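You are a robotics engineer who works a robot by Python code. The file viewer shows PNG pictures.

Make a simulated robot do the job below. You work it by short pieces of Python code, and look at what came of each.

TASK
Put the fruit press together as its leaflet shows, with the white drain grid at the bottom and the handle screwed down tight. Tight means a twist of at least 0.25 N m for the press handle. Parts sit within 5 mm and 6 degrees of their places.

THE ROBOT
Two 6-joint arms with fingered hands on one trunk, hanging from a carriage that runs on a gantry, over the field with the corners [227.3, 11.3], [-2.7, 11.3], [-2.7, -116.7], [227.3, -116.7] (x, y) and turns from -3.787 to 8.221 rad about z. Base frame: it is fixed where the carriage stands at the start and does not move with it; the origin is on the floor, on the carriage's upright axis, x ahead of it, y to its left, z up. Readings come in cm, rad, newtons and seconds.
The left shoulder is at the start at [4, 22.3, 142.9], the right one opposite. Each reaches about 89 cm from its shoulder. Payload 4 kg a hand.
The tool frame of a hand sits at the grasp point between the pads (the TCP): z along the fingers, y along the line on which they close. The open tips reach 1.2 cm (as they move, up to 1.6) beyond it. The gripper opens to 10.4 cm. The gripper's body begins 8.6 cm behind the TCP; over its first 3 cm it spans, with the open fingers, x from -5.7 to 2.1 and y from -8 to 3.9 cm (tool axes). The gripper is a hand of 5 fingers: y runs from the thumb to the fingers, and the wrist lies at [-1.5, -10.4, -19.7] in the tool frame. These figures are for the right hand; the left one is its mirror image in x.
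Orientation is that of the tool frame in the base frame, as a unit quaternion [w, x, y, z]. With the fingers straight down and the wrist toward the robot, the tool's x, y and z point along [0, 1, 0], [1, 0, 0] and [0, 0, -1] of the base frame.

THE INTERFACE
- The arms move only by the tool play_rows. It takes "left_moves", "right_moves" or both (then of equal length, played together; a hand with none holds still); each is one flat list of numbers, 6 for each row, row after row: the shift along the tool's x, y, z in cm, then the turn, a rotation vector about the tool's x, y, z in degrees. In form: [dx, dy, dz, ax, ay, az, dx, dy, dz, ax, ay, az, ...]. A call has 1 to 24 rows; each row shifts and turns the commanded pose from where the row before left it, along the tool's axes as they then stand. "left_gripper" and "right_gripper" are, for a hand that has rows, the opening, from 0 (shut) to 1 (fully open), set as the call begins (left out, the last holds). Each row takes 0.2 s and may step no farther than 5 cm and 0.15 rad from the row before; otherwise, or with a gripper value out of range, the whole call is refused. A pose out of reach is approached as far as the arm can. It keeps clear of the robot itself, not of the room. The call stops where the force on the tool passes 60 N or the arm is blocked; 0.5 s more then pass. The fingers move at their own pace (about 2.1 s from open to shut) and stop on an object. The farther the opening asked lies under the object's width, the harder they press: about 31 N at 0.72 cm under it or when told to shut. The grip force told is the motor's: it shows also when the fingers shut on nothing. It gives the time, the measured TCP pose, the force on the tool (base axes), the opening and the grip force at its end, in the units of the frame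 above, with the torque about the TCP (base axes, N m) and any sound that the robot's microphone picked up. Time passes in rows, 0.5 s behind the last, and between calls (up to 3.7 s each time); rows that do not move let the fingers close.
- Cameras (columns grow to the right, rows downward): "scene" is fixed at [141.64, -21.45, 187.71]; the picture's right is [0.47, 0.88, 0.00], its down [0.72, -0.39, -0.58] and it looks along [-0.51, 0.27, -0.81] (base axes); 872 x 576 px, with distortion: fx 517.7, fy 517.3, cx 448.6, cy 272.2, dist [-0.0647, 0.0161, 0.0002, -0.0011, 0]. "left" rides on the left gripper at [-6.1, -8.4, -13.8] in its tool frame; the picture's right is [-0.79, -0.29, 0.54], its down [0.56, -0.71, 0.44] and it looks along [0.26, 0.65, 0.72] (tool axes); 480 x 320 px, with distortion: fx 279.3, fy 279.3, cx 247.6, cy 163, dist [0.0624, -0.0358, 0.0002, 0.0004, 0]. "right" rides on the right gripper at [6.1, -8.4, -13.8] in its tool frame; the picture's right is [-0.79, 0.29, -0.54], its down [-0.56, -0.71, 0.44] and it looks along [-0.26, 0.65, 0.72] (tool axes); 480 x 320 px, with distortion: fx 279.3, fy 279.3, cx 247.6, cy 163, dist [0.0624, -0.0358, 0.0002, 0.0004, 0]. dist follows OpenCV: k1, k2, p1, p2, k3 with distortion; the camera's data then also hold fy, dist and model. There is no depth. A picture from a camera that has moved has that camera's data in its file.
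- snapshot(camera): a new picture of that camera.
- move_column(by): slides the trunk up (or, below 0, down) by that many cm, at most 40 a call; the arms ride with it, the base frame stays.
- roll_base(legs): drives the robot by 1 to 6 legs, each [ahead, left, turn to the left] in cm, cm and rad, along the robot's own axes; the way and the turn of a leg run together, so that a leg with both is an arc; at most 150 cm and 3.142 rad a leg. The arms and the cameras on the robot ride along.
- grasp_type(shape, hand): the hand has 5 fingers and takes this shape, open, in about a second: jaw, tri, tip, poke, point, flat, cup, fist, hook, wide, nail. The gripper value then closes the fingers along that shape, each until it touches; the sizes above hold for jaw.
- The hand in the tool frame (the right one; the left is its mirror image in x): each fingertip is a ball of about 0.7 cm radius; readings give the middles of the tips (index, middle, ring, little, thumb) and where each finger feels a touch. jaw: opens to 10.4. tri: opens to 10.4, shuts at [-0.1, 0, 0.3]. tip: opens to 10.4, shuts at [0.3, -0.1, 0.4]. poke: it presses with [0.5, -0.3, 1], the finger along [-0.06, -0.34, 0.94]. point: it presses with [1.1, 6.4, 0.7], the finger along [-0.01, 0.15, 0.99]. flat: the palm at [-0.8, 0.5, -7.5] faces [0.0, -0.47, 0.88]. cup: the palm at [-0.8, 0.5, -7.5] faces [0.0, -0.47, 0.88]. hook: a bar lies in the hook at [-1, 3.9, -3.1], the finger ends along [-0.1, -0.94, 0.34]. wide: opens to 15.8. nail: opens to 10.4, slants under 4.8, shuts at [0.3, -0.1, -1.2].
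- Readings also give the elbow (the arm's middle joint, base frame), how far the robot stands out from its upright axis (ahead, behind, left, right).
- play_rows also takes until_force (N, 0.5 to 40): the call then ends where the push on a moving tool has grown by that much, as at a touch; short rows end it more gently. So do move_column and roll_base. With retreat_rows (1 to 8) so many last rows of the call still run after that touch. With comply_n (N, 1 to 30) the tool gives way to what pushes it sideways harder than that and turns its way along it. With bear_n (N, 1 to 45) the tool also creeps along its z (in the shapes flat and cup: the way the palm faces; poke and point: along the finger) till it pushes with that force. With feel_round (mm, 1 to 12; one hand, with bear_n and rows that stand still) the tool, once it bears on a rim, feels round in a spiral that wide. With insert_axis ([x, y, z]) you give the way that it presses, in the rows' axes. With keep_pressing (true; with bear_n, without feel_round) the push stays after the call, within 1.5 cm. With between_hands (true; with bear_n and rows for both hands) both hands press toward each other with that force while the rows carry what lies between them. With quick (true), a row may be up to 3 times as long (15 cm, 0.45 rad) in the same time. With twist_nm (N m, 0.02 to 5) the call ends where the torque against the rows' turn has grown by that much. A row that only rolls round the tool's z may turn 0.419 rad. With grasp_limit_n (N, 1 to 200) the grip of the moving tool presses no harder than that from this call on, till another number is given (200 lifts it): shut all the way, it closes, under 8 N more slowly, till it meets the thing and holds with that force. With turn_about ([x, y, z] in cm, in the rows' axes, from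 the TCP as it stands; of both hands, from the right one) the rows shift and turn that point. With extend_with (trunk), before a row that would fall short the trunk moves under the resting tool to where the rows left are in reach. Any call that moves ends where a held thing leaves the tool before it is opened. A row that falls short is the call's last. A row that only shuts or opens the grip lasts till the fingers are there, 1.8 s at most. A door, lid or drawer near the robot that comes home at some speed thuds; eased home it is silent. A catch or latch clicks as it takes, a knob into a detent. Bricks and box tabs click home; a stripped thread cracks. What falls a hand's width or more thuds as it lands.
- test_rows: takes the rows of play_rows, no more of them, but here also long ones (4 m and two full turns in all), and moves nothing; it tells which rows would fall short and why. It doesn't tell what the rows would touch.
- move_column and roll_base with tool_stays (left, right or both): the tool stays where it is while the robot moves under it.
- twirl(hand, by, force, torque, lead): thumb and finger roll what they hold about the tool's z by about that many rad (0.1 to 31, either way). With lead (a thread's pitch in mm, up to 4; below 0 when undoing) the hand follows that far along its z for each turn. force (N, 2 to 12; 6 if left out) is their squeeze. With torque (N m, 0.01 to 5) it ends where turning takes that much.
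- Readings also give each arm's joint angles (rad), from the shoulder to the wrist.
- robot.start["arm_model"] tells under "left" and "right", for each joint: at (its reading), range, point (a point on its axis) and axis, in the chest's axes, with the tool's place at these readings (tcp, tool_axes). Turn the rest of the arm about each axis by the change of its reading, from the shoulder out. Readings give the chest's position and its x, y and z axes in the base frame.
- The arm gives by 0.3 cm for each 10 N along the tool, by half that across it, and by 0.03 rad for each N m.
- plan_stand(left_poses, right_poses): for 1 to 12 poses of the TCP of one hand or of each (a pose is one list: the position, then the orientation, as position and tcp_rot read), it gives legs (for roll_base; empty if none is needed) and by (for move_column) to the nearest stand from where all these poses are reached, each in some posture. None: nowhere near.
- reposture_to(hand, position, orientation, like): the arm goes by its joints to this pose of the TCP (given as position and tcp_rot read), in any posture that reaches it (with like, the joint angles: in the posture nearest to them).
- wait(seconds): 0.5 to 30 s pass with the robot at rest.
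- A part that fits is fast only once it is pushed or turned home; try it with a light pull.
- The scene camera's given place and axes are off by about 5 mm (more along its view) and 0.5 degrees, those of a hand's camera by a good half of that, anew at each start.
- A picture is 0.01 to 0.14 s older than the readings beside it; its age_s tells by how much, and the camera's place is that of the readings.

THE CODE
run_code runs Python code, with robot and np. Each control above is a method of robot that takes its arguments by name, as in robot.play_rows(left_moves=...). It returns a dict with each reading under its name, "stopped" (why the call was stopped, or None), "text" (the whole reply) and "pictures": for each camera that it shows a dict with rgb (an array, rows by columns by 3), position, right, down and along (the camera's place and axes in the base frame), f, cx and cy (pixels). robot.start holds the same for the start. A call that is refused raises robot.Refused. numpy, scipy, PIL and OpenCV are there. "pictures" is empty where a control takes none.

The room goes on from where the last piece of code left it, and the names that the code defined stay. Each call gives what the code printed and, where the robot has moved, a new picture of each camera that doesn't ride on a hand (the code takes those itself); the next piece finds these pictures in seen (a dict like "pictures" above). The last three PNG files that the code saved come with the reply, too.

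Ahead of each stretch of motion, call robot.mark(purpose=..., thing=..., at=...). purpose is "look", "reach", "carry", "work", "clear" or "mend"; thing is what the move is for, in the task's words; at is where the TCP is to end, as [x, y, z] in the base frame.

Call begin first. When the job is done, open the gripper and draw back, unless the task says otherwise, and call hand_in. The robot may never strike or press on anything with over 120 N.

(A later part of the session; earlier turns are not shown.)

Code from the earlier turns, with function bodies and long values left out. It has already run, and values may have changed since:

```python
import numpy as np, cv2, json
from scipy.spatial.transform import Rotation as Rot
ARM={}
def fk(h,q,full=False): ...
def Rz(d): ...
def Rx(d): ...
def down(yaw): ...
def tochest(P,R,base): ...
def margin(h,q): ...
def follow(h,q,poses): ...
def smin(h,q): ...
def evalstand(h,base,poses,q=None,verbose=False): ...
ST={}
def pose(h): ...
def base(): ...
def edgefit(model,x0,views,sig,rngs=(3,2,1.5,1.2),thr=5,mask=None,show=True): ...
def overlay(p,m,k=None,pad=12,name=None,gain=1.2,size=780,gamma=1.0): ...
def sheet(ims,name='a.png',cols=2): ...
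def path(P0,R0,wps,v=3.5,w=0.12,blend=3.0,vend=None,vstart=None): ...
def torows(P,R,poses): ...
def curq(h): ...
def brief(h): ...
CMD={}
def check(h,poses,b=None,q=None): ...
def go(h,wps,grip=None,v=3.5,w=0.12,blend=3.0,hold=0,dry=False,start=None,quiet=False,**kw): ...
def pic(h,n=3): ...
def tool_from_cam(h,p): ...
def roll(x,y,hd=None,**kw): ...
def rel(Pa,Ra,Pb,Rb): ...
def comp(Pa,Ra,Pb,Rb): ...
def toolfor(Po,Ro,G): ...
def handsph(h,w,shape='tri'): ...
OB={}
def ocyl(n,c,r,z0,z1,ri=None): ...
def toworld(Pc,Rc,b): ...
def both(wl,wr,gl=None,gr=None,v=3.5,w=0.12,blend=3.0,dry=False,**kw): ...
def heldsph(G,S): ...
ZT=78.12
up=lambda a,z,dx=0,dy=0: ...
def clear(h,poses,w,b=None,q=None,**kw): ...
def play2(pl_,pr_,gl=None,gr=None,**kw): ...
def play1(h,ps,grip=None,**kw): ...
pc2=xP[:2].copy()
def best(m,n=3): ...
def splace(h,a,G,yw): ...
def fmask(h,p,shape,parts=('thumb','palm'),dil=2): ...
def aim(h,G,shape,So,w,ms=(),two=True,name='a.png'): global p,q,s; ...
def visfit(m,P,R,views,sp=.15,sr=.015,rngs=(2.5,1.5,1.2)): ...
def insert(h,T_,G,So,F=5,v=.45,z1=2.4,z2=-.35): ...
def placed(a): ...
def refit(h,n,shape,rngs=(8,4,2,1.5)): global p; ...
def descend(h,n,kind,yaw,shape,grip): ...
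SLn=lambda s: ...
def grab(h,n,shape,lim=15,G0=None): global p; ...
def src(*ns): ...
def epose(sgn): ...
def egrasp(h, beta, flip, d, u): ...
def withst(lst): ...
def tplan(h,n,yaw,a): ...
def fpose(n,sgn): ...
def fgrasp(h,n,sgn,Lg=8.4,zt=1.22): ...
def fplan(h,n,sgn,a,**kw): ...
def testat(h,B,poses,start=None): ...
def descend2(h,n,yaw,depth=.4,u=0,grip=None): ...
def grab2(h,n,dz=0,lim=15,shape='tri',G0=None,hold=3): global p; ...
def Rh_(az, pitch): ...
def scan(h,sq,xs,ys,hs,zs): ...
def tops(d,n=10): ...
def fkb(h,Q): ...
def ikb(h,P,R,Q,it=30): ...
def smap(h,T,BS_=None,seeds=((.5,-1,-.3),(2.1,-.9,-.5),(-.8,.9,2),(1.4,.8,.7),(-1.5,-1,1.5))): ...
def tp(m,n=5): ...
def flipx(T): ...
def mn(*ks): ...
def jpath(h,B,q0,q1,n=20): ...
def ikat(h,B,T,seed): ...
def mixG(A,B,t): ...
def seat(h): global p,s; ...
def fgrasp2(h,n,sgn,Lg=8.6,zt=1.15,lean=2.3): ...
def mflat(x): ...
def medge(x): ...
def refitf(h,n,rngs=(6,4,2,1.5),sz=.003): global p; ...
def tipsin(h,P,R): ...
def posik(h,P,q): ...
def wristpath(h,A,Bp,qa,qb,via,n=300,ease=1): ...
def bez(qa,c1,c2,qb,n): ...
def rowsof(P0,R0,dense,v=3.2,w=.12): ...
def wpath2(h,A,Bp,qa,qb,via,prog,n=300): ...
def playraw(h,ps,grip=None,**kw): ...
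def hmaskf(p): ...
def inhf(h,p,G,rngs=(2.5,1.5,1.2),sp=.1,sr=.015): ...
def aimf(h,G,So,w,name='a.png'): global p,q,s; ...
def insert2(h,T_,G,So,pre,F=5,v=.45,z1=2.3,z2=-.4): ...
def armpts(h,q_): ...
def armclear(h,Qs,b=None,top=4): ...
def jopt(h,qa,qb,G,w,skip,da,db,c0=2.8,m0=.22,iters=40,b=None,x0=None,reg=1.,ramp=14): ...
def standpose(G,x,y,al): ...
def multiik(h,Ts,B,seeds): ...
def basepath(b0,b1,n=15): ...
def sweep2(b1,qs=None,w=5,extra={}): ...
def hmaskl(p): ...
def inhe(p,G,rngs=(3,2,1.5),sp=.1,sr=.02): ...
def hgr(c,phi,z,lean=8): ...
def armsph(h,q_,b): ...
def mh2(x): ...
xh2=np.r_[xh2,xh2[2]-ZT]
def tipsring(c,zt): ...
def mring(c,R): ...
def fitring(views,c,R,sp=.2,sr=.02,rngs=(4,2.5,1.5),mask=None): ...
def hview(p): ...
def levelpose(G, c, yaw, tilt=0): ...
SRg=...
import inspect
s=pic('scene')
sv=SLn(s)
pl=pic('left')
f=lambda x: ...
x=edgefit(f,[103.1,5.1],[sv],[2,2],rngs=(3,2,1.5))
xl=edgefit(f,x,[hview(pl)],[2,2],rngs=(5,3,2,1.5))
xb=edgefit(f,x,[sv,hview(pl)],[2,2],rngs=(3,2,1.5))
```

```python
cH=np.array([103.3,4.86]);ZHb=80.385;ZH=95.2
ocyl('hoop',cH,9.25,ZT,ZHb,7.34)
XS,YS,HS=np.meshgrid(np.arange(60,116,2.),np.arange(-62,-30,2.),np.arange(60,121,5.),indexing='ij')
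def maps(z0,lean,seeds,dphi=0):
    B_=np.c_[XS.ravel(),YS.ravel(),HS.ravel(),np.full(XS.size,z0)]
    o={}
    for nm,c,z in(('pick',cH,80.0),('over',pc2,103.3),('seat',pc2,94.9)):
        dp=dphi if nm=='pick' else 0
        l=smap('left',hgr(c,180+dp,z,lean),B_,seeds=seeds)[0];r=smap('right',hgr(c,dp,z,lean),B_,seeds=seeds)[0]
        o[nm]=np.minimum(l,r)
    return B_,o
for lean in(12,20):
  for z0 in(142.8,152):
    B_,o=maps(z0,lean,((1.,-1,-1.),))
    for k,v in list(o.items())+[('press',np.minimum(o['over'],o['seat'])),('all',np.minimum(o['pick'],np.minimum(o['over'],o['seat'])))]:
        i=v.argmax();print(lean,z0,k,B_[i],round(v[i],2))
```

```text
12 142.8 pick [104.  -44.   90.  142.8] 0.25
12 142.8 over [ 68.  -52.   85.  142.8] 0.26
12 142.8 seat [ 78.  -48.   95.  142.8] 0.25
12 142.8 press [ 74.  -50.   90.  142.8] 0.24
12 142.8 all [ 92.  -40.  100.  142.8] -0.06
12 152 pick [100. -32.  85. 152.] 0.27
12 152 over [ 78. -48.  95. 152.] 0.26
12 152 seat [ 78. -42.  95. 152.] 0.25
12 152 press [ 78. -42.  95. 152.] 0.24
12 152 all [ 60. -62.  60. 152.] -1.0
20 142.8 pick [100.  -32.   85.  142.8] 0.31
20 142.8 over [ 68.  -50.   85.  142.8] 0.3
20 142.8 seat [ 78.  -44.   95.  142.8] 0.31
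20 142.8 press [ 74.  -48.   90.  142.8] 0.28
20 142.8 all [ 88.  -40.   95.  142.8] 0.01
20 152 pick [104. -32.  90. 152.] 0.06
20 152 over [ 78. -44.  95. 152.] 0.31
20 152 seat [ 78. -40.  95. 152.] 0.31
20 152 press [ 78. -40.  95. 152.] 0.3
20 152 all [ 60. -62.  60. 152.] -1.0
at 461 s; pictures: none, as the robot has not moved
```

```python
for lean in(15,20):
  for D in(42,46,50,54,58):
    B=(cH[0],cH[1]-D,90,142.8);o=[]
    for z in(80,86,95,103.5):
        s_,q_=smap('left',hgr(cH,180,z,lean),np.array([B]),seeds=((1.,-1,-1.),));o.append((round(s_[0],2),q_[0].round(2)))
    print(lean,D,[a for a,_ in o],o[0][1],o[-1][1])
# flipped branch for right
for D in(42,46,50,54):
    B=(cH[0],cH[1]-D,90,142.8);o=[]
    for z in(80,86,95,103.5):
        s_,q_=smap('right',hgr(cH,0,z,18),np.array([B]),seeds=((-2.,1.2,2.),));o.append((round(s_[0],2),q_[0].round(2)))
    print('flip',D,[a for a,_ in o],o[0][1],o[-1][1])
B=(cH[0],cH[1]-50,90,142.8)
print(smap('right',hgr(cH,0,80,18),np.array([B]),seeds=((1.,-1,-1.),)))
```

```text
15 42 [np.float64(0.28), np.float64(0.26), np.float64(0.23), np.float64(0.06)] [ 0.22 -0.05  1.16  0.86 -1.44 -1.71] [ 0.19 -0.09  1.97  0.9  -1.95 -1.11]
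15 46 [np.float64(0.28), np.float64(0.27), np.float64(0.26), np.float64(0.09)] [ 0.38 -0.05  0.93  0.88 -1.39 -1.76] [ 0.3  -0.08  1.82  0.9  -1.91 -1.14]
15 50 [np.float64(0.12), np.float64(0.28), np.float64(0.27), np.float64(0.14)] [ 0.65 -0.04  0.47  0.93 -1.27 -1.92] [ 0.41 -0.07  1.65  0.9  -1.87 -1.18]
15 54 [np.float64(-1.0), np.float64(0.28), np.float64(0.27), np.float64(0.19)] [0. 0. 0. 0. 0. 0.] [ 0.53 -0.06  1.46  0.89 -1.82 -1.23]
15 58 [np.float64(-1.0), np.float64(-1.0), np.float64(0.28), np.float64(0.25)] [0. 0. 0. 0. 0. 0.] [ 0.67 -0.05  1.23  0.88 -1.75 -1.3 ]
20 42 [np.float64(0.31), np.float64(0.31), np.float64(0.28), np.float64(0.14)] [ 0.25 -0.02  1.09  0.99 -1.44 -1.76] [ 0.17 -0.02  1.96  1.04 -1.87 -1.09]
20 46 [np.float64(0.32), np.float64(0.31), np.float64(0.3), np.float64(0.16)] [ 0.42 -0.01  0.83  1.01 -1.39 -1.84] [ 0.28 -0.02  1.81  1.04 -1.85 -1.13]
20 50 [np.float64(-1.0), np.float64(0.31), np.float64(0.31), np.float64(0.19)] [0. 0. 0. 0. 0. 0.] [ 0.4  -0.02  1.64  1.02 -1.82 -1.18]
20 54 [np.float64(-1.0), np.float64(0.16), np.float64(0.31), np.float64(0.23)] [0. 0. 0. 0. 0. 0.] [ 0.52 -0.02  1.44  1.01 -1.78 -1.24]
20 58 [np.float64(-1.0), np.float64(-1.0), np.float64(0.31), np.float64(0.28)] [0. 0. 0. 0. 0. 0.] [ 0.66 -0.02  1.2   1.   -1.72 -1.32]
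flip 42 [np.float64(0.41), np.float64(0.43), np.float64(0.44), np.float64(0.31)] [ 0.28  0.08  0.71 -2.03  1.3   1.04] [ 0.2   0.15  1.59 -2.02  1.7   1.76]
flip 46 [np.float64(0.37), np.float64(0.42), np.float64(0.44), np.float64(0.32)] [ 0.46  0.08  0.41 -2.02  1.26  0.94] [ 0.32  0.13  1.44 -2.04  1.69  1.71]
flip 50 [np.float64(-1.0), np.float64(0.41), np.float64(0.43), np.float64(0.33)] [0. 0. 0. 0. 0. 0.] [ 0.43  0.12  1.26 -2.07  1.67  1.65]
flip 54 [np.float64(-1.0), np.float64(-1.0), np.float64(0.42), np.float64(0.36)] [0. 0. 0. 0. 0. 0.] [ 0.56  0.11  1.06 -2.09  1.64  1.58]
(array([-1.]), array([[0., 0., 0., 0., 0., 0.]]))
at 461 s; pictures: none, as the robot has not moved
```

```python
for dphi in(10,15,20,25,30):
  for lean in(10,15,20):
    print(dphi,lean,clear('left',[hgr(cH,180+dphi,z,lean) for z in(80,85,90,95,100)],4,skip=('hoop','table'),top=2))
XS,YS,HS=np.meshgrid(np.arange(96,125,2.),np.arange(-52,-32,2.),np.arange(85,121,3.),indexing='ij')
B_=np.c_[XS.ravel(),YS.ravel(),HS.ravel(),np.full(XS.size,142.8)]
dc=np.hypot(B_[:,0]-141.6,B_[:,1]+21.5)
for dphi in(20,25):
    lean=15
    l0=smap('left',hgr(cH,180+dphi,80,lean),B_,seeds=((1.,-1,-1.),))[0];r0=smap('right',hgr(cH,dphi,80,lean),B_,seeds=((-2.,1.2,1.5),))[0]
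    l1=smap('left',hgr(cH,180+dphi,103.3,lean),B_,seeds=((1.,-1,-1.),))[0];r1=smap('right',hgr(cH,dphi,103.3,lean),B_,seeds=((-2.,1.2,1.5),))[0]
    v=np.minimum(np.minimum(l0,r0),np.minimum(l1,r1)+.1)
    for m in(28,32,36,40):
        i=np.where(dc>m,v,-9).argmax();print(dphi,m,B_[i],np.round([l0[i],r0[i],l1[i],r1[i]],2))
```

```text
10 10 [(-1.37, 'k324', 'wrist', 0), (-0.29, 'k288', 'wrist', 0)]
10 15 [(-2.93, 'k324', 'wrist', 0), (-2.2, 'k288', 'wrist', 0)]
10 20 [(-3.87, 'k288', 'wrist', 0), (-3.42, 'k324', 'wrist', 0)]
15 10 [(-0.29, 'k324', 'wrist', 0), (0.25, 'k288', 'wrist', 0)]
15 15 [(-1.26, 'k288', 'wrist', 0), (-1.25, 'k324', 'wrist', 0)]
15 20 [(-2.14, 'k288', 'wrist', 0), (-1.37, 'k324', 'wrist', 0)]
20 10 [(1.24, 'k324', 'wrist', 0), (1.44, 'k288', 'wrist', 0)]
20 15 [(0.41, 'k288', 'wrist', 0), (0.69, 'k324', 'wrist', 0)]
20 20 [(-0.02, 'k288', 'wrist', 0), (0.74, 'k324', 'wrist', 0)]
25 10 [(2.98, 'k324', 'wrist', 0), (2.99, 'k288', 'wrist', 0)]
25 15 [(2.33, 'k288', 'wrist', 0), (2.69, 'k324', 'wrist', 0)]
25 20 [(2.14, 'k288', 'wrist', 0), (2.85, 'k324', 'wrist', 0)]
30 10 [(4.73, 'k288', 'wrist', 0), (4.8, 'k324', 'wrist', 0)]
30 15 [(4.32, 'k288', 'wrist', 0), (4.7, 'k324', 'wrist', 0)]
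30 20 [(4.09, 'rim', 'palm', 0), (4.3, 'k288', 'wrist', 0)]
20 28 [116.  -34.  103.  142.8] [0.35 0.34 0.18 0.19]
20 32 [112.  -38.  100.  142.8] [0.29 0.28 0.18 0.17]
20 36 [108.  -36.   97.  142.8] [0.25 0.4  0.16 0.12]
20 40 [104.  -36.   91.  142.8] [0.24 0.18 0.11 0.05]
25 28 [116.  -36.  106.  142.8] [0.29 0.38 0.16 0.18]
25 32 [114.  -38.  106.  142.8] [0.24 0.27 0.14 0.18]
25 36 [108.  -36.   97.  142.8] [0.24 0.2  0.11 0.07]
25 40 [ 96.  -36.   97.  142.8] [-0.04  0.19 -1.    0.04]
at 461 s; pictures: none, as the robot has not moved
```

```python
BA=(115,-37,106,142.8);lean=15;dphi=25
q=curq('left');o=[]
for B in basepath(base(),BA):
    q=ikat('left',B,pose('left'),q);o.append((round(margin('left',q),2),round(smin('left',q),2),armclear('left',[q],b=B)[0]))
print(o[::2],q)
sweep2(BA)
TL=hgr(cH,180+dphi,80.05,lean);TR=hgr(cH,dphi,80.05,lean)
qL=ikat('left',BA,TL,q);qR=ikat('right',BA,TR,[.3,.08,.7,-2,1.3,1]);print(qL,qR)
print(clear('left',[TL],3.6,skip=('hoop',)),armclear('left',[qL],b=BA));print(clear('right',[TR],3.6,skip=('hoop',)),armclear('right',[qR],b=BA))
for hh,T in(('left',TL),('right',TR)):
  for w in(1.7,3.2,3.8):
    S_,N_=handsph(hh,w,'tri');X=S_[:,:3]@T[1].T+T[0]
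    print(hh,w,{n:(round((X[N_==n,2]-S_[N_==n,3]).min(),2)) for n in set(N_)})
```

```text
[(np.float64(0.56), np.float64(0.3), (5.65, 'k288', 0)), (np.float64(0.54), np.float64(0.32), (5.69, 'k288', 0)), (np.float64(0.52), np.float64(0.33), (5.74, 'k288', 0)), (np.float64(0.5), np.float64(0.35), (5.8, 'k288', 0)), (np.float64(0.48), np.float64(0.36), (5.85, 'k288', 0)), (np.float64(0.46), np.float64(0.37), (5.91, 'k288', 0)), (np.float64(0.45), np.float64(0.39), (5.97, 'k288', 0)), (np.float64(0.43), np.float64(0.4), (6.04, 'k288', 0))] [ 0.009  0.027  1.547  1.065 -1.383 -1.448]
left [(-3.31, 'k288', 'wrist', 14), (-2.64, 'D1', 'palm', 14)] (2.46, 'k252', 0)
right [(28.81, 'table', 'little', 14), (45.08, 'hoop', 'middle', 14)] (38.88, 'table', 0)
[ 0.147 -0.065  1.262  0.859 -1.332 -1.591] [ 0.494  0.07   0.408 -2.156  1.334  0.904]
[(0.38, 'table', 'thumb', 0), (2.34, 'k288', 'wrist', 0), (2.7, 'k324', 'wrist', 0), (4.0, 'rim', 'wrist', 0)] [(2.91, 'k288', 0), (3.41, 'k324', 0), (5.12, 'rim', 0), (5.28, 'k252', 0)]
[(0.38, 'table', 'thumb', 0), (15.62, 'leaflet', 'wrist', 0), (20.47, 'foot330', 'middle', 0), (21.29, 'rim', 'middle', 0)] [(11.35, 'table', 0), (16.33, 'leaflet', 0), (16.8, 'hoop', 0), (23.21, 'leafback', 0)]
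left 1.7 {np.str_('wrist'): np.float64(87.48), np.str_('ring'): np.float64(82.44), np.str_('middle'): np.float64(79.39), np.str_('cam'): np.float64(89.01), np.str_('palm'): np.float64(86.68), np.str_('index'): np.float64(79.39), np.str_('thumb'): np.float64(78.74), np.str_('little'): np.float64(82.82)}
left 3.2 {np.str_('wrist'): np.float64(87.48), np.str_('ring'): np.float64(82.44), np.str_('middle'): np.float64(79.58), np.str_('cam'): np.float64(89.01), np.str_('palm'): np.float64(86.68), np.str_('index'): np.float64(79.58), np.str_('thumb'): np.float64(78.55), np.str_('little'): np.float64(82.82)}
left 3.8 {np.str_('wrist'): np.float64(87.48), np.str_('ring'): np.float64(82.44), np.str_('middle'): np.float64(79.66), np.str_('cam'): np.float64(89.01), np.str_('palm'): np.float64(86.68), np.str_('index'): np.float64(79.66), np.str_('thumb'): np.float64(78.47), np.str_('little'): np.float64(82.82)}
right 1.7 {np.str_('wrist'): np.float64(87.48), np.str_('ring'): np.float64(82.44), np.str_('middle'): np.float64(79.39), np.str_('cam'): np.float64(89.01), np.str_('palm'): np.float64(86.68), np.str_('index'): np.float64(79.39), np.str_('thumb'): np.float64(78.74), np.str_('little'): np.float64(82.82)}
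right 3.2 {np.str_('wrist'): np.float64(87.48), np.str_('ring'): np.float64(82.44), np.str_('middle'): np.float64(79.58), np.str_('cam'): np.float64(89.01), np.str_('palm'): np.float64(86.68), np.str_('index'): np.float64(79.58), np.str_('thumb'): np.float64(78.55), np.str_('little'): np.float64(82.82)}
right 3.8 {np.str_('wrist'): np.float64(87.48), np.str_('ring'): np.float64(82.44), np.str_('middle'): np.float64(79.66), np.str_('cam'): np.float64(89.01), np.str_('palm'): np.float64(86.68), np.str_('index'): np.float64(79.66), np.str_('thumb'): np.float64(78.47), np.str_('little'): np.float64(82.82)}
at 461 s; pictures: none, as the robot has not moved
```

```python
HV=3.2
qRh=ikat('right',BA,up(TR,HV),qR);qR2=ikat('right',BA,up(TR,HV+6),qR);qa=curq('right')
dn,Q=jopt('right',qa,qRh,None,4,(),(qRh-qa)*.2,(qR2-qRh)*1.,c0=4,m0=.25,b=BA)
T0=toworld(*fk('right',qa),BA);rows=rowsof(*T0,dn,v=3.6,w=.125);print(len(rows))
for p_,q_ in list(zip(dn,Q))[::25]:print(p_[0].round(1),p_[1][:,2].round(2),q_.round(2),round(smin('right',q_),2))
print(clear('right',rows,5),armclear('right',Q[::5],b=BA))
print(testat('right',BA,rows[::2][:23]+[rows[-1]]))
```

```text
[ 2.35  0.96 -0.09  0.08  0.06  0.33 -0.01  0.09 -0.07  0.05 -0.01  0.13 -0.03 -0.  ] 16.6
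21
[151.5  -7.3 105.2] [-1.   -0.1   0.01] [-0.97  0.92  1.38  0.07  1.33  2.03] 0.21
[147.9  -7.4 102.1] [-0.97 -0.19 -0.14] [-0.81  0.82  1.31 -0.17  1.35  1.93] 0.24
[144.1  -6.6  99.5] [-0.94 -0.25 -0.25] [-0.66  0.73  1.25 -0.39  1.37  1.84] 0.27
[140.1  -5.2  97.3] [-0.89 -0.28 -0.35] [-0.52  0.65  1.21 -0.58  1.39  1.76] 0.29
[136.1  -3.4  95.5] [-0.85 -0.3  -0.44] [-0.39  0.58  1.17 -0.76  1.41  1.69] 0.31
[132.2  -1.5  93.7] [-0.79 -0.3  -0.53] [-0.27  0.51  1.12 -0.94  1.43  1.61] 0.32
[128.2   0.4  91.9] [-0.73 -0.29 -0.62] [-0.15  0.43  1.08 -1.12  1.44  1.53] 0.33
[124.2   2.2  90.1] [-0.65 -0.28 -0.71] [-0.04  0.36  1.02 -1.33  1.45  1.44] 0.33
[120.3   4.   88.3] [-0.55 -0.25 -0.8 ] [ 0.07  0.29  0.96 -1.54  1.46  1.36] 0.32
[116.7   5.7  86.7] [-0.45 -0.21 -0.87] [ 0.18  0.22  0.9  -1.76  1.47  1.27] 0.31
[113.6   7.1  85.4] [-0.34 -0.17 -0.92] [ 0.28  0.15  0.83 -1.96  1.47  1.18] 0.29
[111.5   8.1  84.4] [-0.27 -0.13 -0.96] [ 0.36  0.1   0.75 -2.11  1.46  1.11] 0.27
[(2.05, 'hoop', 'thumb', 20), (3.4, 'table', 'thumb', 20), (17.21, 'leaflet', 'wrist', 20), (20.59, 'foot330', 'middle', 20)] [(12.28, 'table', 44), (17.62, 'leaflet', 59), (19.25, 'hoop', 59), (23.54, 'leafback', 59)]
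['every row is in reach']
at 463 s; pictures: scene
```

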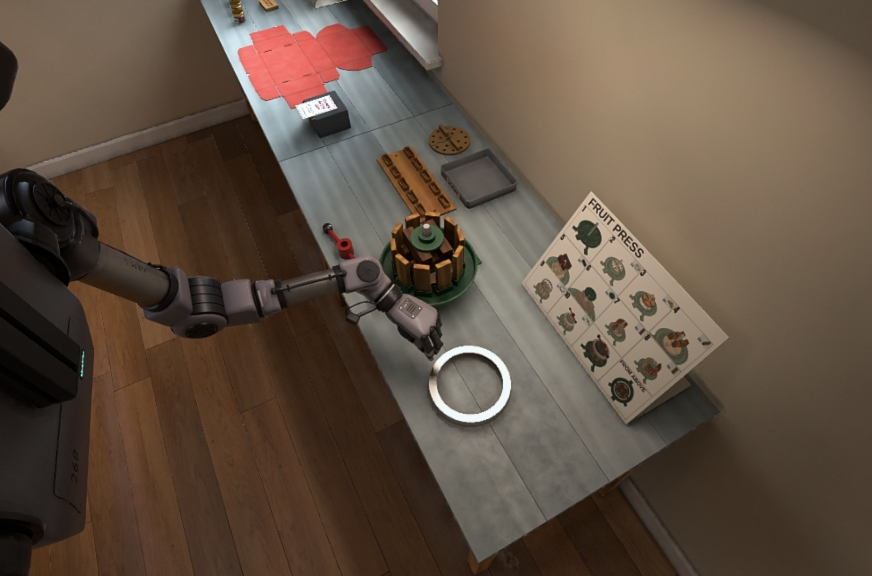

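```python
robot.mark(purpose='mend',thing='hoop',at=[float(v) for v in TR[0]])
r=roll(*BA[:3],tool_stays='left');brief('left');brief('right');print(curq('left'),curq('right'))
```

```text
base [114.82 -36.89 106.24 142.73] None []
left t 468.2 P [94.88 -1.12 85.47] yaw 29.6 z-axis [ 0.349  0.17  -0.921] F [-0.4, 0.2, -0.2] T [0.03, 0.01, -0.01] w 0.0 g 31.3 stopped: None
right t 468.2 P [151.35  -7.08 105.04] yaw 95.8 z-axis [-0.995 -0.1    0.009] F [-0.2, 0.0, 0.2] T [0.01, -0.01, 0.01] w 5.15 g 0.1 stopped: None
[ 0.005  0.023  1.55   1.063 -1.381 -1.452] [-0.97   0.916  1.381  0.073  1.332  2.033]
at 468 s; pictures: scene
```

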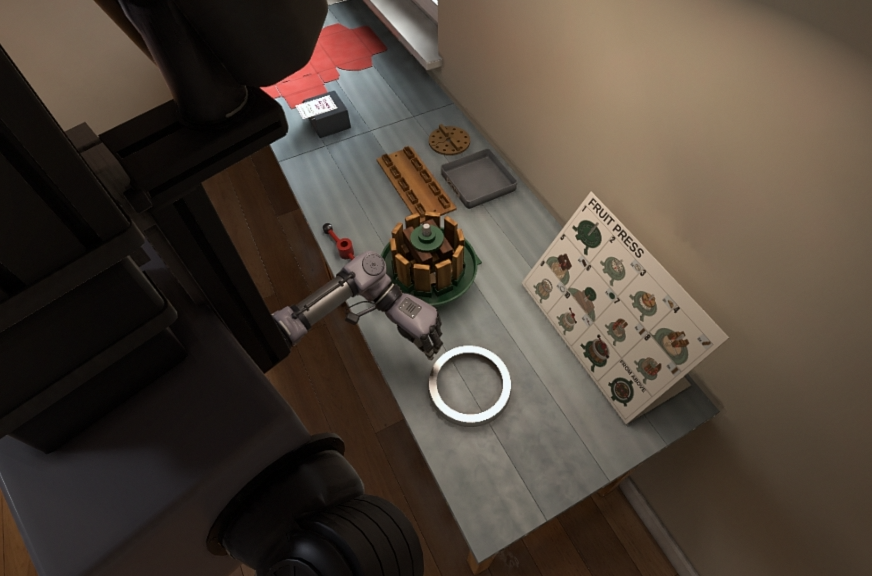

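```python
b=base();qRh=ikat('right',b,up(TR,HV),qR);qR2=ikat('right',b,up(TR,HV+6),qR);qa=curq('right')
dn,Q=jopt('right',qa,qRh,None,4,(),(qRh-qa)*.2,(qR2-qRh)*1.,c0=4,m0=.25,b=b)
P0,R0=pose('right');e0=P0-dn[0][0];n=len(dn)
dn=[(p_+e0*(1-i/(n-1)),r_) for i,(p_,r_) in enumerate(dn)]
rowsR=rowsof(P0,R0,dn,v=3.6,w=.125);n=len(rowsR)
tt=np.clip(np.arange(1,n+1)/12,0,1);tt=tt*tt*(3-2*tt)
rowsL=[mixG(pose('left'),up(TL,HV),t) for t in tt]
print(n,clear('left',rowsL,3.8),clear('right',rowsR,5))
tr=robot.test_rows(left_moves=torows(*pose('left'),rowsL),right_moves=torows(P0,R0,rowsR))['text'];print(tr)
if 'every row is in reach' in tr and n<=24:
    r=play2(rowsL,rowsR,3.8/10.4,3.8/10.4,grasp_limit_n=20);print(curq('left'),curq('right'))
    pL=pic('left');pR=pic('right');sheet([overlay(pL,f(cH),pad=40),overlay(pR,f(cH),pad=40)],'/tmp/a.png')
```

```text
[ 2.38  0.96 -0.09  0.08  0.06  0.33 -0.02  0.09 -0.07  0.05 -0.01  0.13 -0.03 -0.  ] 16.6
21 [(1.77, 'hoop', 'thumb', 20), (3.53, 'k324', 'wrist', 20), (3.55, 'table', 'thumb', 11), (3.57, 'k288', 'wrist', 20)] [(2.05, 'hoop', 'thumb', 20), (3.4, 'table', 'thumb', 20), (17.21, 'leaflet', 'wrist', 20), (20.59, 'foot330', 'middle', 20)]
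every row is in reach
left fingertips at the last pose, as now bent (base frame): [[96.8, 1.3, 82.9], [95.5, 2.4, 83.0], [92.8, 3.0, 89.2], [91.7, 4.3, 89.7], [95.9, 1.5, 83.2]]
right fingertips at the last pose, as now bent (base frame): [[107.9, 6.2, 83.8], [107.2, 7.9, 83.8], [111.4, 11.6, 88.6], [111.1, 13.2, 89.1], [113.5, 9.7, 82.2]]
left t 475.0 P [95.71  1.5  83.3 ] yaw 25.2 z-axis [ 0.233  0.113 -0.966] F [0.1, 0.4, 0.2] T [0.02, 0.0, 0.01] w 3.77 g 0.0 stopped: None
    left joints allow a turn about the tool's z of: [1.571, -0.698]
    right joints allow a turn about the tool's z of: [1.571, -0.698]
right t 475.0 P [110.52   8.26  83.37] yaw -154.9 z-axis [-0.231 -0.112 -0.967] F [-0.2, 0.8, -0.7] T [-0.03, 0.0, 0.02] w 3.67 g 0.1 stopped: None
    left joints allow a turn about the tool's z of: [1.571, -0.698]
    right joints allow a turn about the tool's z of: [1.571, -0.698]
[ 0.108 -0.082  1.412  0.826 -1.407 -1.506] [ 0.389  0.08   0.707 -2.175  1.447  1.072]
at 475 s; pictures: scene, a.png
```

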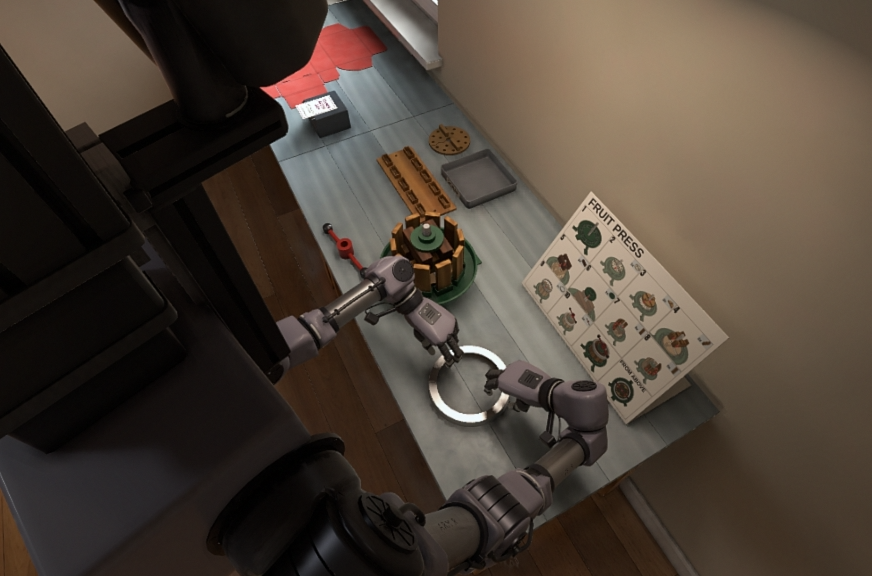

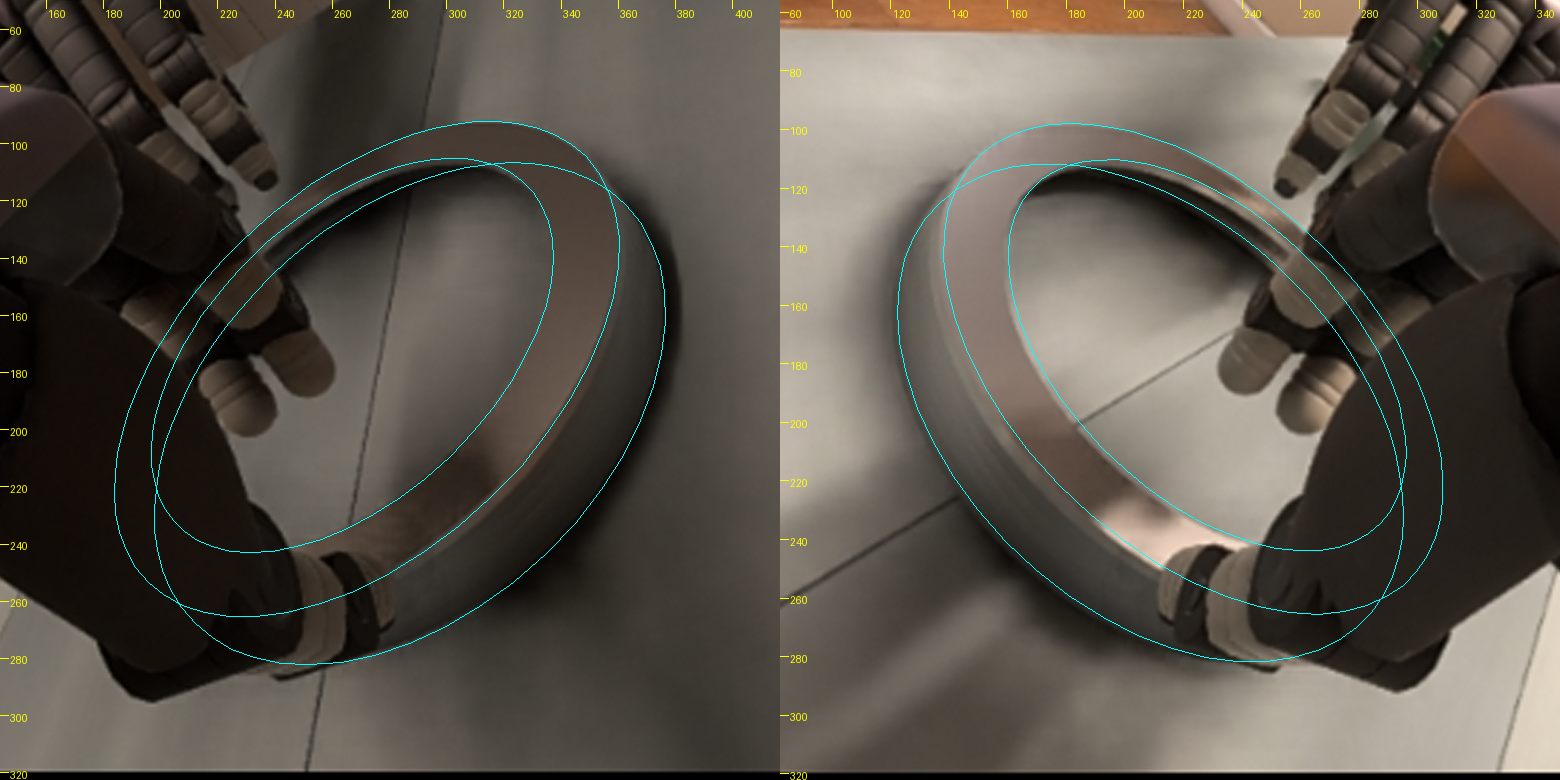

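```python
def hv(hh,p):return dict(p,mask=fmask(hh,p,'tri',parts=('thumb','palm','index','middle'),dil=4))
f3=lambda x:mh2(np.r_[x,xh2[3:]])
est={}
for hh,p_ in(('left',pL),('right',pR)):
    e=edgefit(f3,[*cH,ZHb],[hv(hh,p_)],[.5,.5,.5],rngs=(4,2.5,1.5));e2=edgefit(f,cH,[hv(hh,p_)],[.5,.5],rngs=(4,2.5,1.5));est[hh]=(e,e2)
    print(hh,tool_from_cam(hh,p_)[0],pose(hh)[0],CMD[hh][0],ST[hh+'_fingertips'])
    print(np.degrees(Rot.from_matrix(tool_from_cam(hh,p_)[1]@CMD[hh][1].T).as_rotvec()))
```

```text
n [56] med 0.15664400213969693 x [103.358   4.916  80.387]
n [60] med 0.17231974530437094 x [103.362   4.915]
left [95.996  1.69  83.22 ] [95.71  1.5  83.3 ] [95.868  1.395 83.25 ] [[-0.76, 2.58, 0.31], [1.0, 2.58, 0.4], [2.59, -0.71, -5.55], [4.19, -1.02, -6.16], [-0.05, -2.66, 0.23]]
[ 0.037 -0.062  0.249]
n [60] med 0.13252652148129612 x [103.401   4.788  80.297]
n [64] med 0.17825079645514735 x [103.466   4.828]
right [110.757   8.379  83.423] [110.52   8.26  83.37] [110.732   8.325  83.25 ] [[0.82, 2.57, 0.41], [-1.02, 2.6, 0.39], [-2.54, -0.66, -5.54], [-4.14, -1.04, -6.19], [-0.03, -2.68, 0.34]]
[-0.183 -0.215 -0.033]
at 475 s; pictures: none, as the robot has not moved
```

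```python
def hg2(c,phi,z,lean=15,r=8.3):return np.r_[c+r*Rz(phi)[:2,0],z],down(phi-180)@Rx(-lean)
CMD['left']=tool_from_cam('left',pL);CMD['right']=tool_from_cam('right',pR)
TL2=hg2(est['left'][0][:2],205,80.1);TR2=hg2(est['right'][0][:2],25,80.05)
def dsc(A,B):
    o=[]
    for t,s_ in((.15,.5),(.42,.9),(.7,1),(.9,1),(1,1)):
        P,R=mixG(A,B,s_);P[2]=A[0][2]+(B[0][2]-A[0][2])*t;o.append((P,R))
    return o
r=play2(dsc(CMD['left'],TL2),dsc(CMD['right'],TR2),3.15/10.4,3.15/10.4,until_force=6,grasp_limit_n=20)
pL=pic('left');pR=pic('right');sheet([overlay(pL,f(cH),pad=40,gain=1.6),overlay(pR,f(cH),pad=40)],'/tmp/a.png')
for hh,p_ in(('left',pL),('right',pR)):
    e=edgefit(f3,[*cH,ZHb],[hv(hh,p_)],[.5,.5,.3],rngs=(4,2.5,1.5));h=hh;p=p_;print(hh,tipsring(e[:2],e[2]),tool_from_cam(hh,p_)[0])
```

```text
left t 476.9 P [95.57  1.11 79.96] yaw 24.6 z-axis [ 0.237  0.109 -0.965] F [-0.2, 0.5, 0.4] T [0.02, 0.0, 0.02] w 2.98 g 0.1 stopped: None
    left joints allow a turn about the tool's z of: [1.571, -0.873]
    right joints allow a turn about the tool's z of: [1.571, -0.175]
right t 476.9 P [110.79   8.22  80.  ] yaw -154.9 z-axis [-0.238 -0.107 -0.965] F [-0.3, -0.2, 0.6] T [0.0, 0.02, -0.02] w 3.09 g 0.0 stopped: None
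    left joints allow a turn about the tool's z of: [1.571, -0.873]
    right joints allow a turn about the tool's z of: [1.571, -0.175]
n [62] med 0.13469267878313732 x [103.343   4.814  80.384]
left [[6.09, -0.17], [6.25, -0.13], [10.64, -1.22]] [95.722  1.324 80.097]
n [66] med 0.16115103264803185 x [103.384   4.787  80.351]
right [[6.05, -0.07], [6.18, -0.08], [10.57, -1.25]] [110.937   8.343  80.032]
at 477 s; pictures: scene, a.png
```

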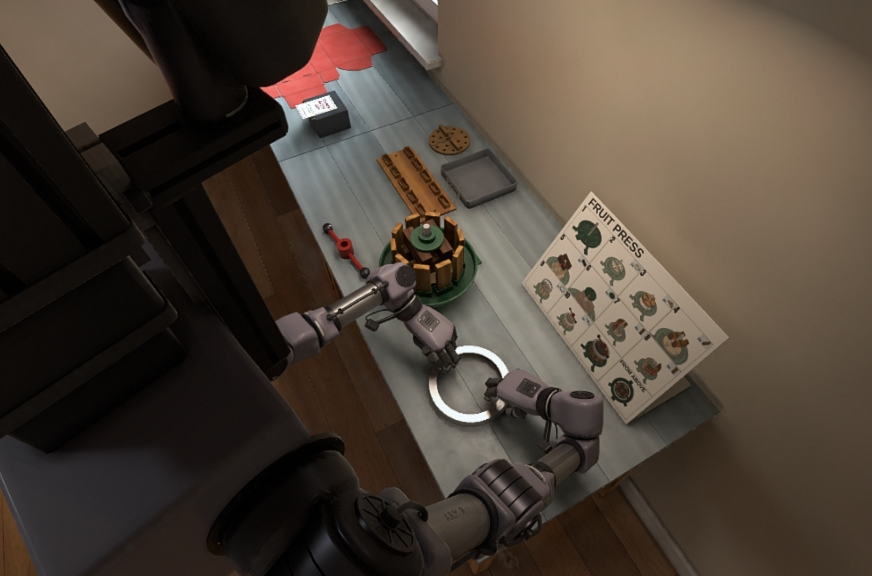

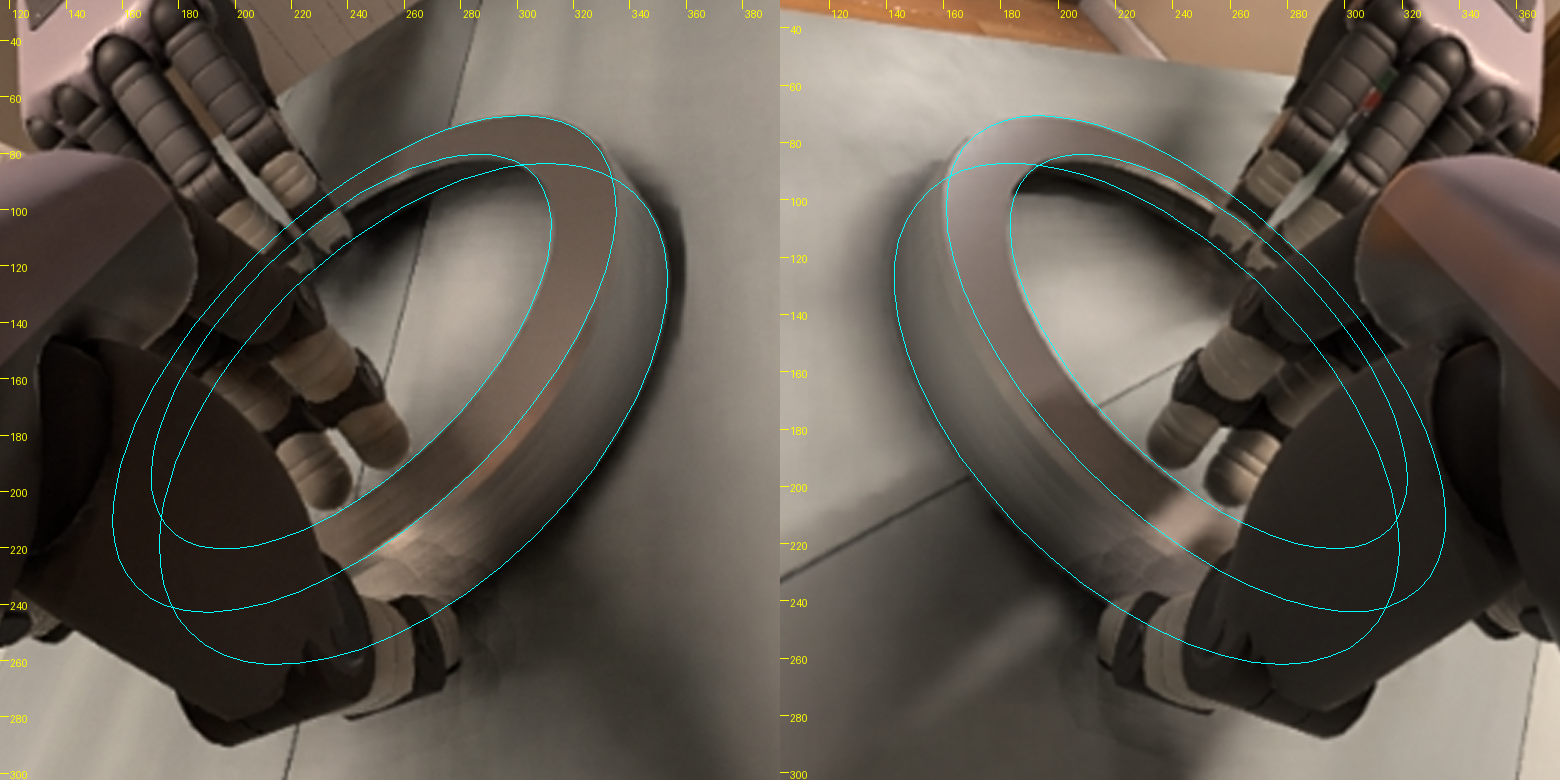

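```python
r=play2([CMD['left']],[CMD['right']],0,0,grasp_limit_n=20)
pL=pic('left');pR=pic('right');sheet([overlay(pL,f(cH),pad=40,gain=1.6),overlay(pR,f(cH),pad=40)],'/tmp/a.png')
GH={}
for hh,p_ in(('left',pL),('right',pR)):
    e=edgefit(f3,[*cH,ZHb],[hv(hh,p_)],[.5,.5,.3],rngs=(4,2.5,1.5));h=hh;p=p_;print(hh,tipsring(e[:2],e[2]),tool_from_cam(hh,p_)[0],ST[hh+'_fingertips'])
    GH[hh]=rel(tool_from_cam(hh,p_),(e,np.eye(3)))
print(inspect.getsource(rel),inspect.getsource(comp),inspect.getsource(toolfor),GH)
```

```text
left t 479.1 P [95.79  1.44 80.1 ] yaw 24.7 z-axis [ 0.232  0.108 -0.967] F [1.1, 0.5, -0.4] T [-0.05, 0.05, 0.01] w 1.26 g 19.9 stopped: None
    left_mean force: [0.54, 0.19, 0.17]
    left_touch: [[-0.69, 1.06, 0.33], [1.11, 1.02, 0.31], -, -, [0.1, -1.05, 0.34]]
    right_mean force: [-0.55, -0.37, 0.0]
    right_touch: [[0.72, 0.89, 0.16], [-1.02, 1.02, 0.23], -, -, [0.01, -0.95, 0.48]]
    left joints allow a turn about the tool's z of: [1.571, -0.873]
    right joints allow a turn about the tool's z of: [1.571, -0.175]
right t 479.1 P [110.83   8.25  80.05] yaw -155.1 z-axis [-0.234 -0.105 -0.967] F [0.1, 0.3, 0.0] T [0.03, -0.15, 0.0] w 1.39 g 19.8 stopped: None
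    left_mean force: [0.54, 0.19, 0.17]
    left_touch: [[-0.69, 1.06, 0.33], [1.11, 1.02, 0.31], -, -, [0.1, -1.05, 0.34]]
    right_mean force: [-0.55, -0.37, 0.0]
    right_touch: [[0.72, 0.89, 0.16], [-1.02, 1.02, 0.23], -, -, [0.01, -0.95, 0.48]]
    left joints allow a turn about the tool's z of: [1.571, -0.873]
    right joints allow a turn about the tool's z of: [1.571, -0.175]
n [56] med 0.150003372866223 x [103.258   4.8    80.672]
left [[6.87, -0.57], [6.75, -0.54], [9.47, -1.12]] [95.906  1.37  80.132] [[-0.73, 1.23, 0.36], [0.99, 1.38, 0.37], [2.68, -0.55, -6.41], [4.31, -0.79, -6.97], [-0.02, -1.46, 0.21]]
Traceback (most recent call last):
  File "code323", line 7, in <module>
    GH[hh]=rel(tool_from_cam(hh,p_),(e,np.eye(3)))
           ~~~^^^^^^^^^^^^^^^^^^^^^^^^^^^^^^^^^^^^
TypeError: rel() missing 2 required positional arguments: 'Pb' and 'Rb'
at 479 s; pictures: scene, a.png
```

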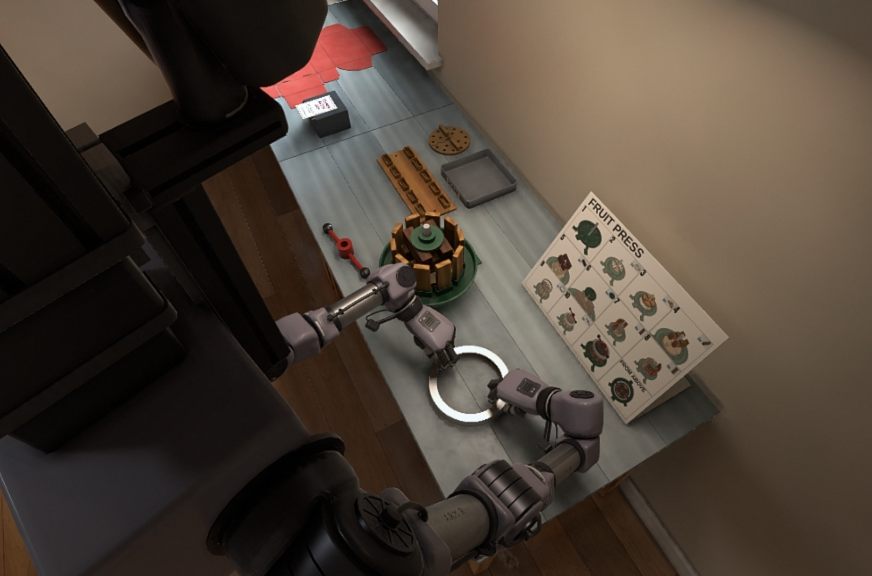

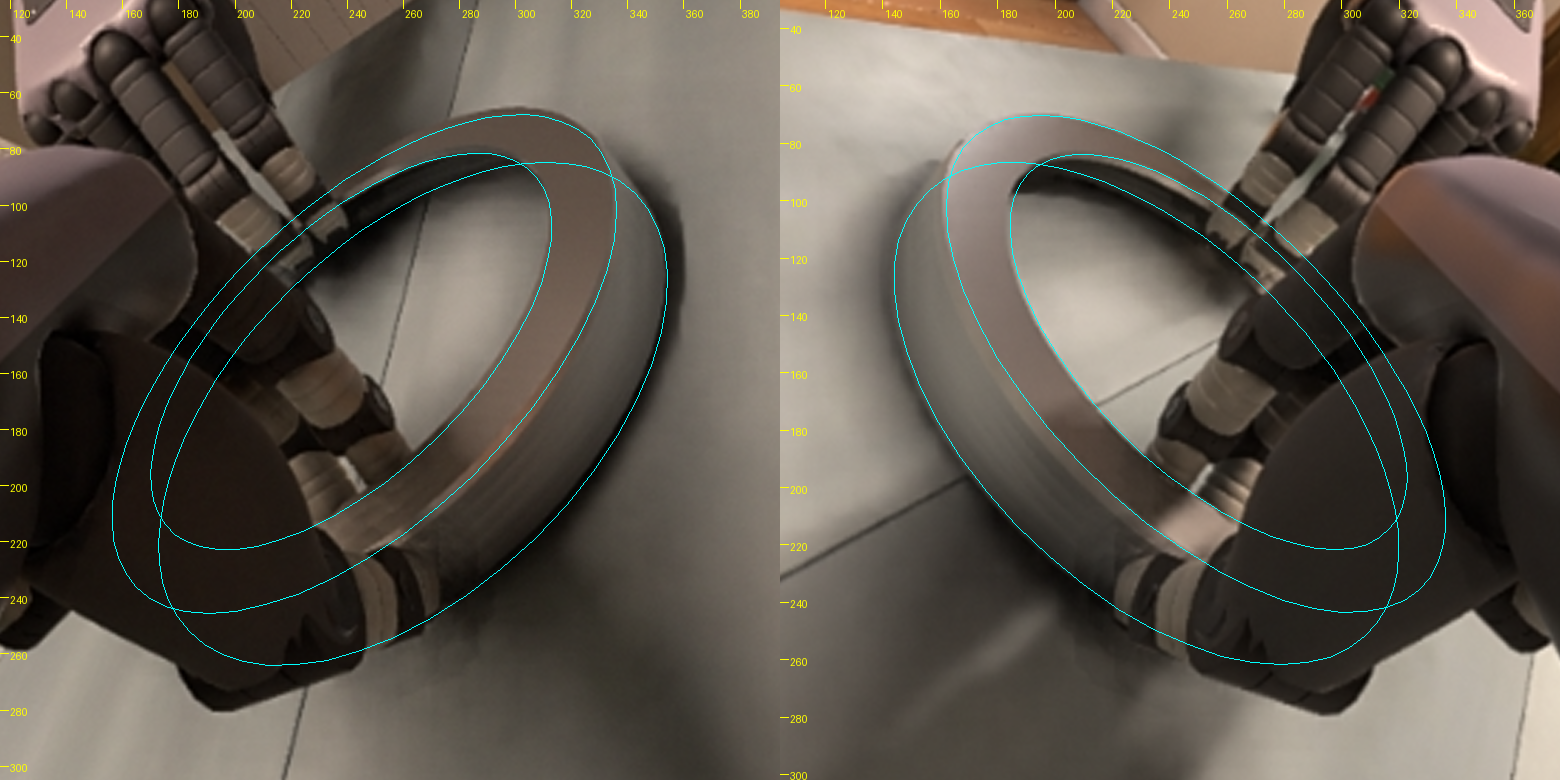

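```python
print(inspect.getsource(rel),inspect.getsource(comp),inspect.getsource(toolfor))
c_,R_=fitring([hv('left',pL),hv('right',pR)],np.r_[103.35,4.8,80.5],np.eye(3),sp=.3,sr=.05);print(c_,R_[:,2])
for hh,p_ in(('left',pL),('right',pR)):
    c1,R1=fitring([hv(hh,p_)],c_,R_,sp=.2,sr=.03);print(hh,c1,R1[:,2])
    Pt,Rt=tool_from_cam(hh,p_);X=(np.array(ST[hh+'_fingertips'],float)[[0,1,4]]@Rt.T+Pt-c1)@R1;print(np.c_[np.linalg.norm(X[:,:2],axis=1),X[:,2]].round(2).tolist(),Pt,CMD[hh][0])
sheet([overlay(pL,mring(c_,R_),pad=20,gain=1.6),overlay(pR,mring(c_,R_),pad=20)],'/tmp/a.png')
```

```text
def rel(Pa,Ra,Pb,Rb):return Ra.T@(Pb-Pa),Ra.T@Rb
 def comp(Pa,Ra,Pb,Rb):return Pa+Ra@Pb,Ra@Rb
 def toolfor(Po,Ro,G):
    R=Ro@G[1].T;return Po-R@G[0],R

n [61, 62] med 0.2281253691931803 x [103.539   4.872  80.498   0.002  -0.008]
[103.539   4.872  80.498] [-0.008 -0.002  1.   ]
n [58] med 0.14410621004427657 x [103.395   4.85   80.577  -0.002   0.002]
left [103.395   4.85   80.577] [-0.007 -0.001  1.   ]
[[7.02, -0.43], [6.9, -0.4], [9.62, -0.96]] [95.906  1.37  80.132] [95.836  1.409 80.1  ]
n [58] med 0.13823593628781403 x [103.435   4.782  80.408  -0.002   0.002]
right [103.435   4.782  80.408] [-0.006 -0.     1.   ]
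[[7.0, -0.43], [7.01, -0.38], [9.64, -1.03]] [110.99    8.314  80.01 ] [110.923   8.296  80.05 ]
at 479 s; pictures: a.png
```

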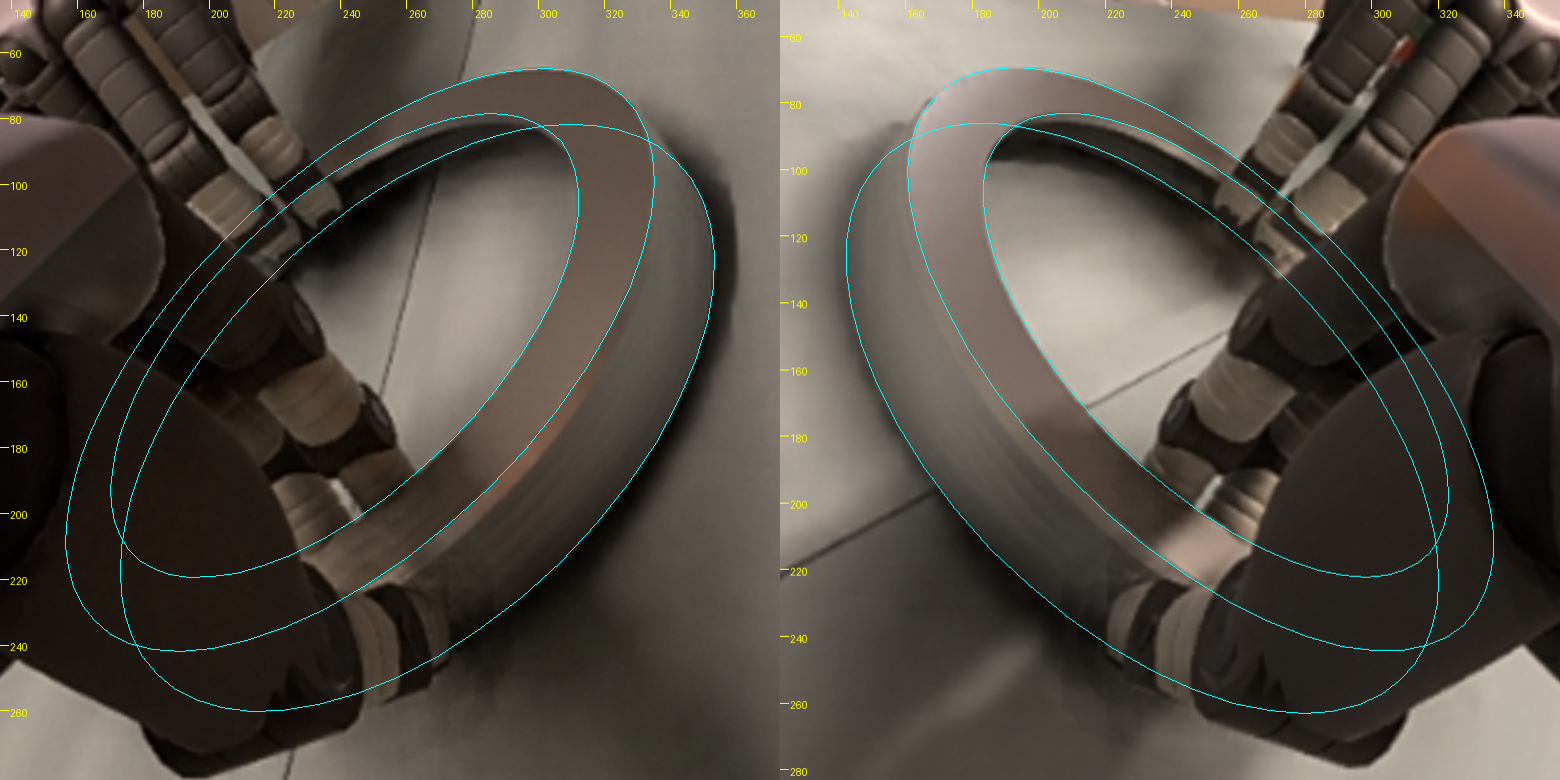

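```python
OB.pop('hoop',None)
C0=(np.array([103.41,4.82,80.5]),Rz(25))
GR={hh:rel(*C0,*CMD[hh]) for hh in('left','right')}
b=base();C1=toworld([49.9,0,103.8-b[3]],Rz(-90),b);print(C1[0],np.degrees(np.arctan2(C1[1][1,0],C1[1][0,0])))
def ringrows(A,B,n,s0=.25,s1=1.):
    u=np.linspace(0,1,n+1)[1:];z=u*u*(3-2*u);o=[]
    for t in z:
        s_=np.clip((t-s0)/(s1-s0),0,1);s_=s_*s_*(3-2*s_);P,R=mixG(A,B,s_);P[2]=A[0][2]+(B[0][2]-A[0][2])*t;o.append((P,R))
    return o
RR=ringrows(C0,C1,14)
rw={hh:[comp(*c,*GR[hh]) for c in RR] for hh in GR}
for hh in rw:
    ok,info=check(hh,rw[hh]);qs,_=follow(hh,curq(hh),[tochest(*T,b) for T in rw[hh]])
    print(hh,ok,info,clear(hh,rw[hh],1.4,skip=('table',),extra=heldsph(rel(*CMD[hh],*C0),SRg)),armclear(hh,qs));globals()['qe'+hh]=qs[-1]
print(robot.test_rows(left_moves=torows(*CMD['left'],rw['left']),right_moves=torows(*CMD['right'],rw['right']))['text'])
BB=(73.36,9.86-49.9,90,b[3])
sweep2(BB,qs={'left':qeleft,'right':qeright},w=1.4,extra={hh:heldsph(rel(*CMD[hh],*C0),SRg) for hh in GR})
print([toworld([49.9,0,0],np.eye(3),B)[0][:2].round(1).tolist() for B in basepath(b,BB)])
```

```text
[100.863  11.008 103.8  ] 16.242099459851456
left True (np.float64(0.14), np.float64(0.36), array([ 0.409, -0.067,  1.652,  0.899, -1.869, -1.176])) [(2.4, 'k288', 'wrist', 0), (2.76, 'k324', 'wrist', 0), (4.26, 'rim', 'wrist', 0), (5.49, 'k252', 'wrist', 0)] [(2.84, 'k288', 1), (3.48, 'k324', 0), (5.21, 'k252', 1), (5.46, 'rim', 0)]
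right True (np.float64(0.32), np.float64(0.17), array([ 0.432,  0.11 ,  1.294, -2.125,  1.691,  1.677])) [(7.25, 'foot330', 'held', 0), (8.94, 'rim', 'held', 5), (9.53, 'leg330', 'held', 0), (9.57, 'bowl2', 'held', 4)] [(11.53, 'table', 0), (16.45, 'leaflet', 0), (22.51, 'leafback', 8), (27.03, 'wall', 13)]
every row is in reach
left fingertips at the last pose, as now bent (base frame): [[94.3, 8.3, 103.4], [93.9, 10.0, 103.4], [89.9, 10.6, 109.6], [89.1, 12.0, 110.0], [91.6, 8.3, 102.9]]
right fingertips at the last pose, as now bent (base frame): [[107.6, 12.2, 103.2], [107.1, 13.8, 103.4], [110.1, 16.4, 109.4], [110.0, 18.1, 109.8], [110.1, 13.6, 102.7]]
left [(1.83, 'spindle', 'held', 9), (4.43, 'boss', 'held', 10)] (14.07, 'spindle', 0)
right [(1.83, 'spindle', 'held', 9), (4.43, 'boss', 'held', 10)] (22.86, 'k0', 0)
[[100.9, 11.0], [98.9, 10.7], [97.0, 10.4], [95.0, 10.1], [93.1, 9.9], [91.1, 9.7], [89.1, 9.6], [87.2, 9.5], [85.2, 9.4], [83.2, 9.4], [81.2, 9.4], [79.3, 9.4], [77.3, 9.5], [75.3, 9.7], [73.4, 9.9]]
at 479 s; pictures: scene
```

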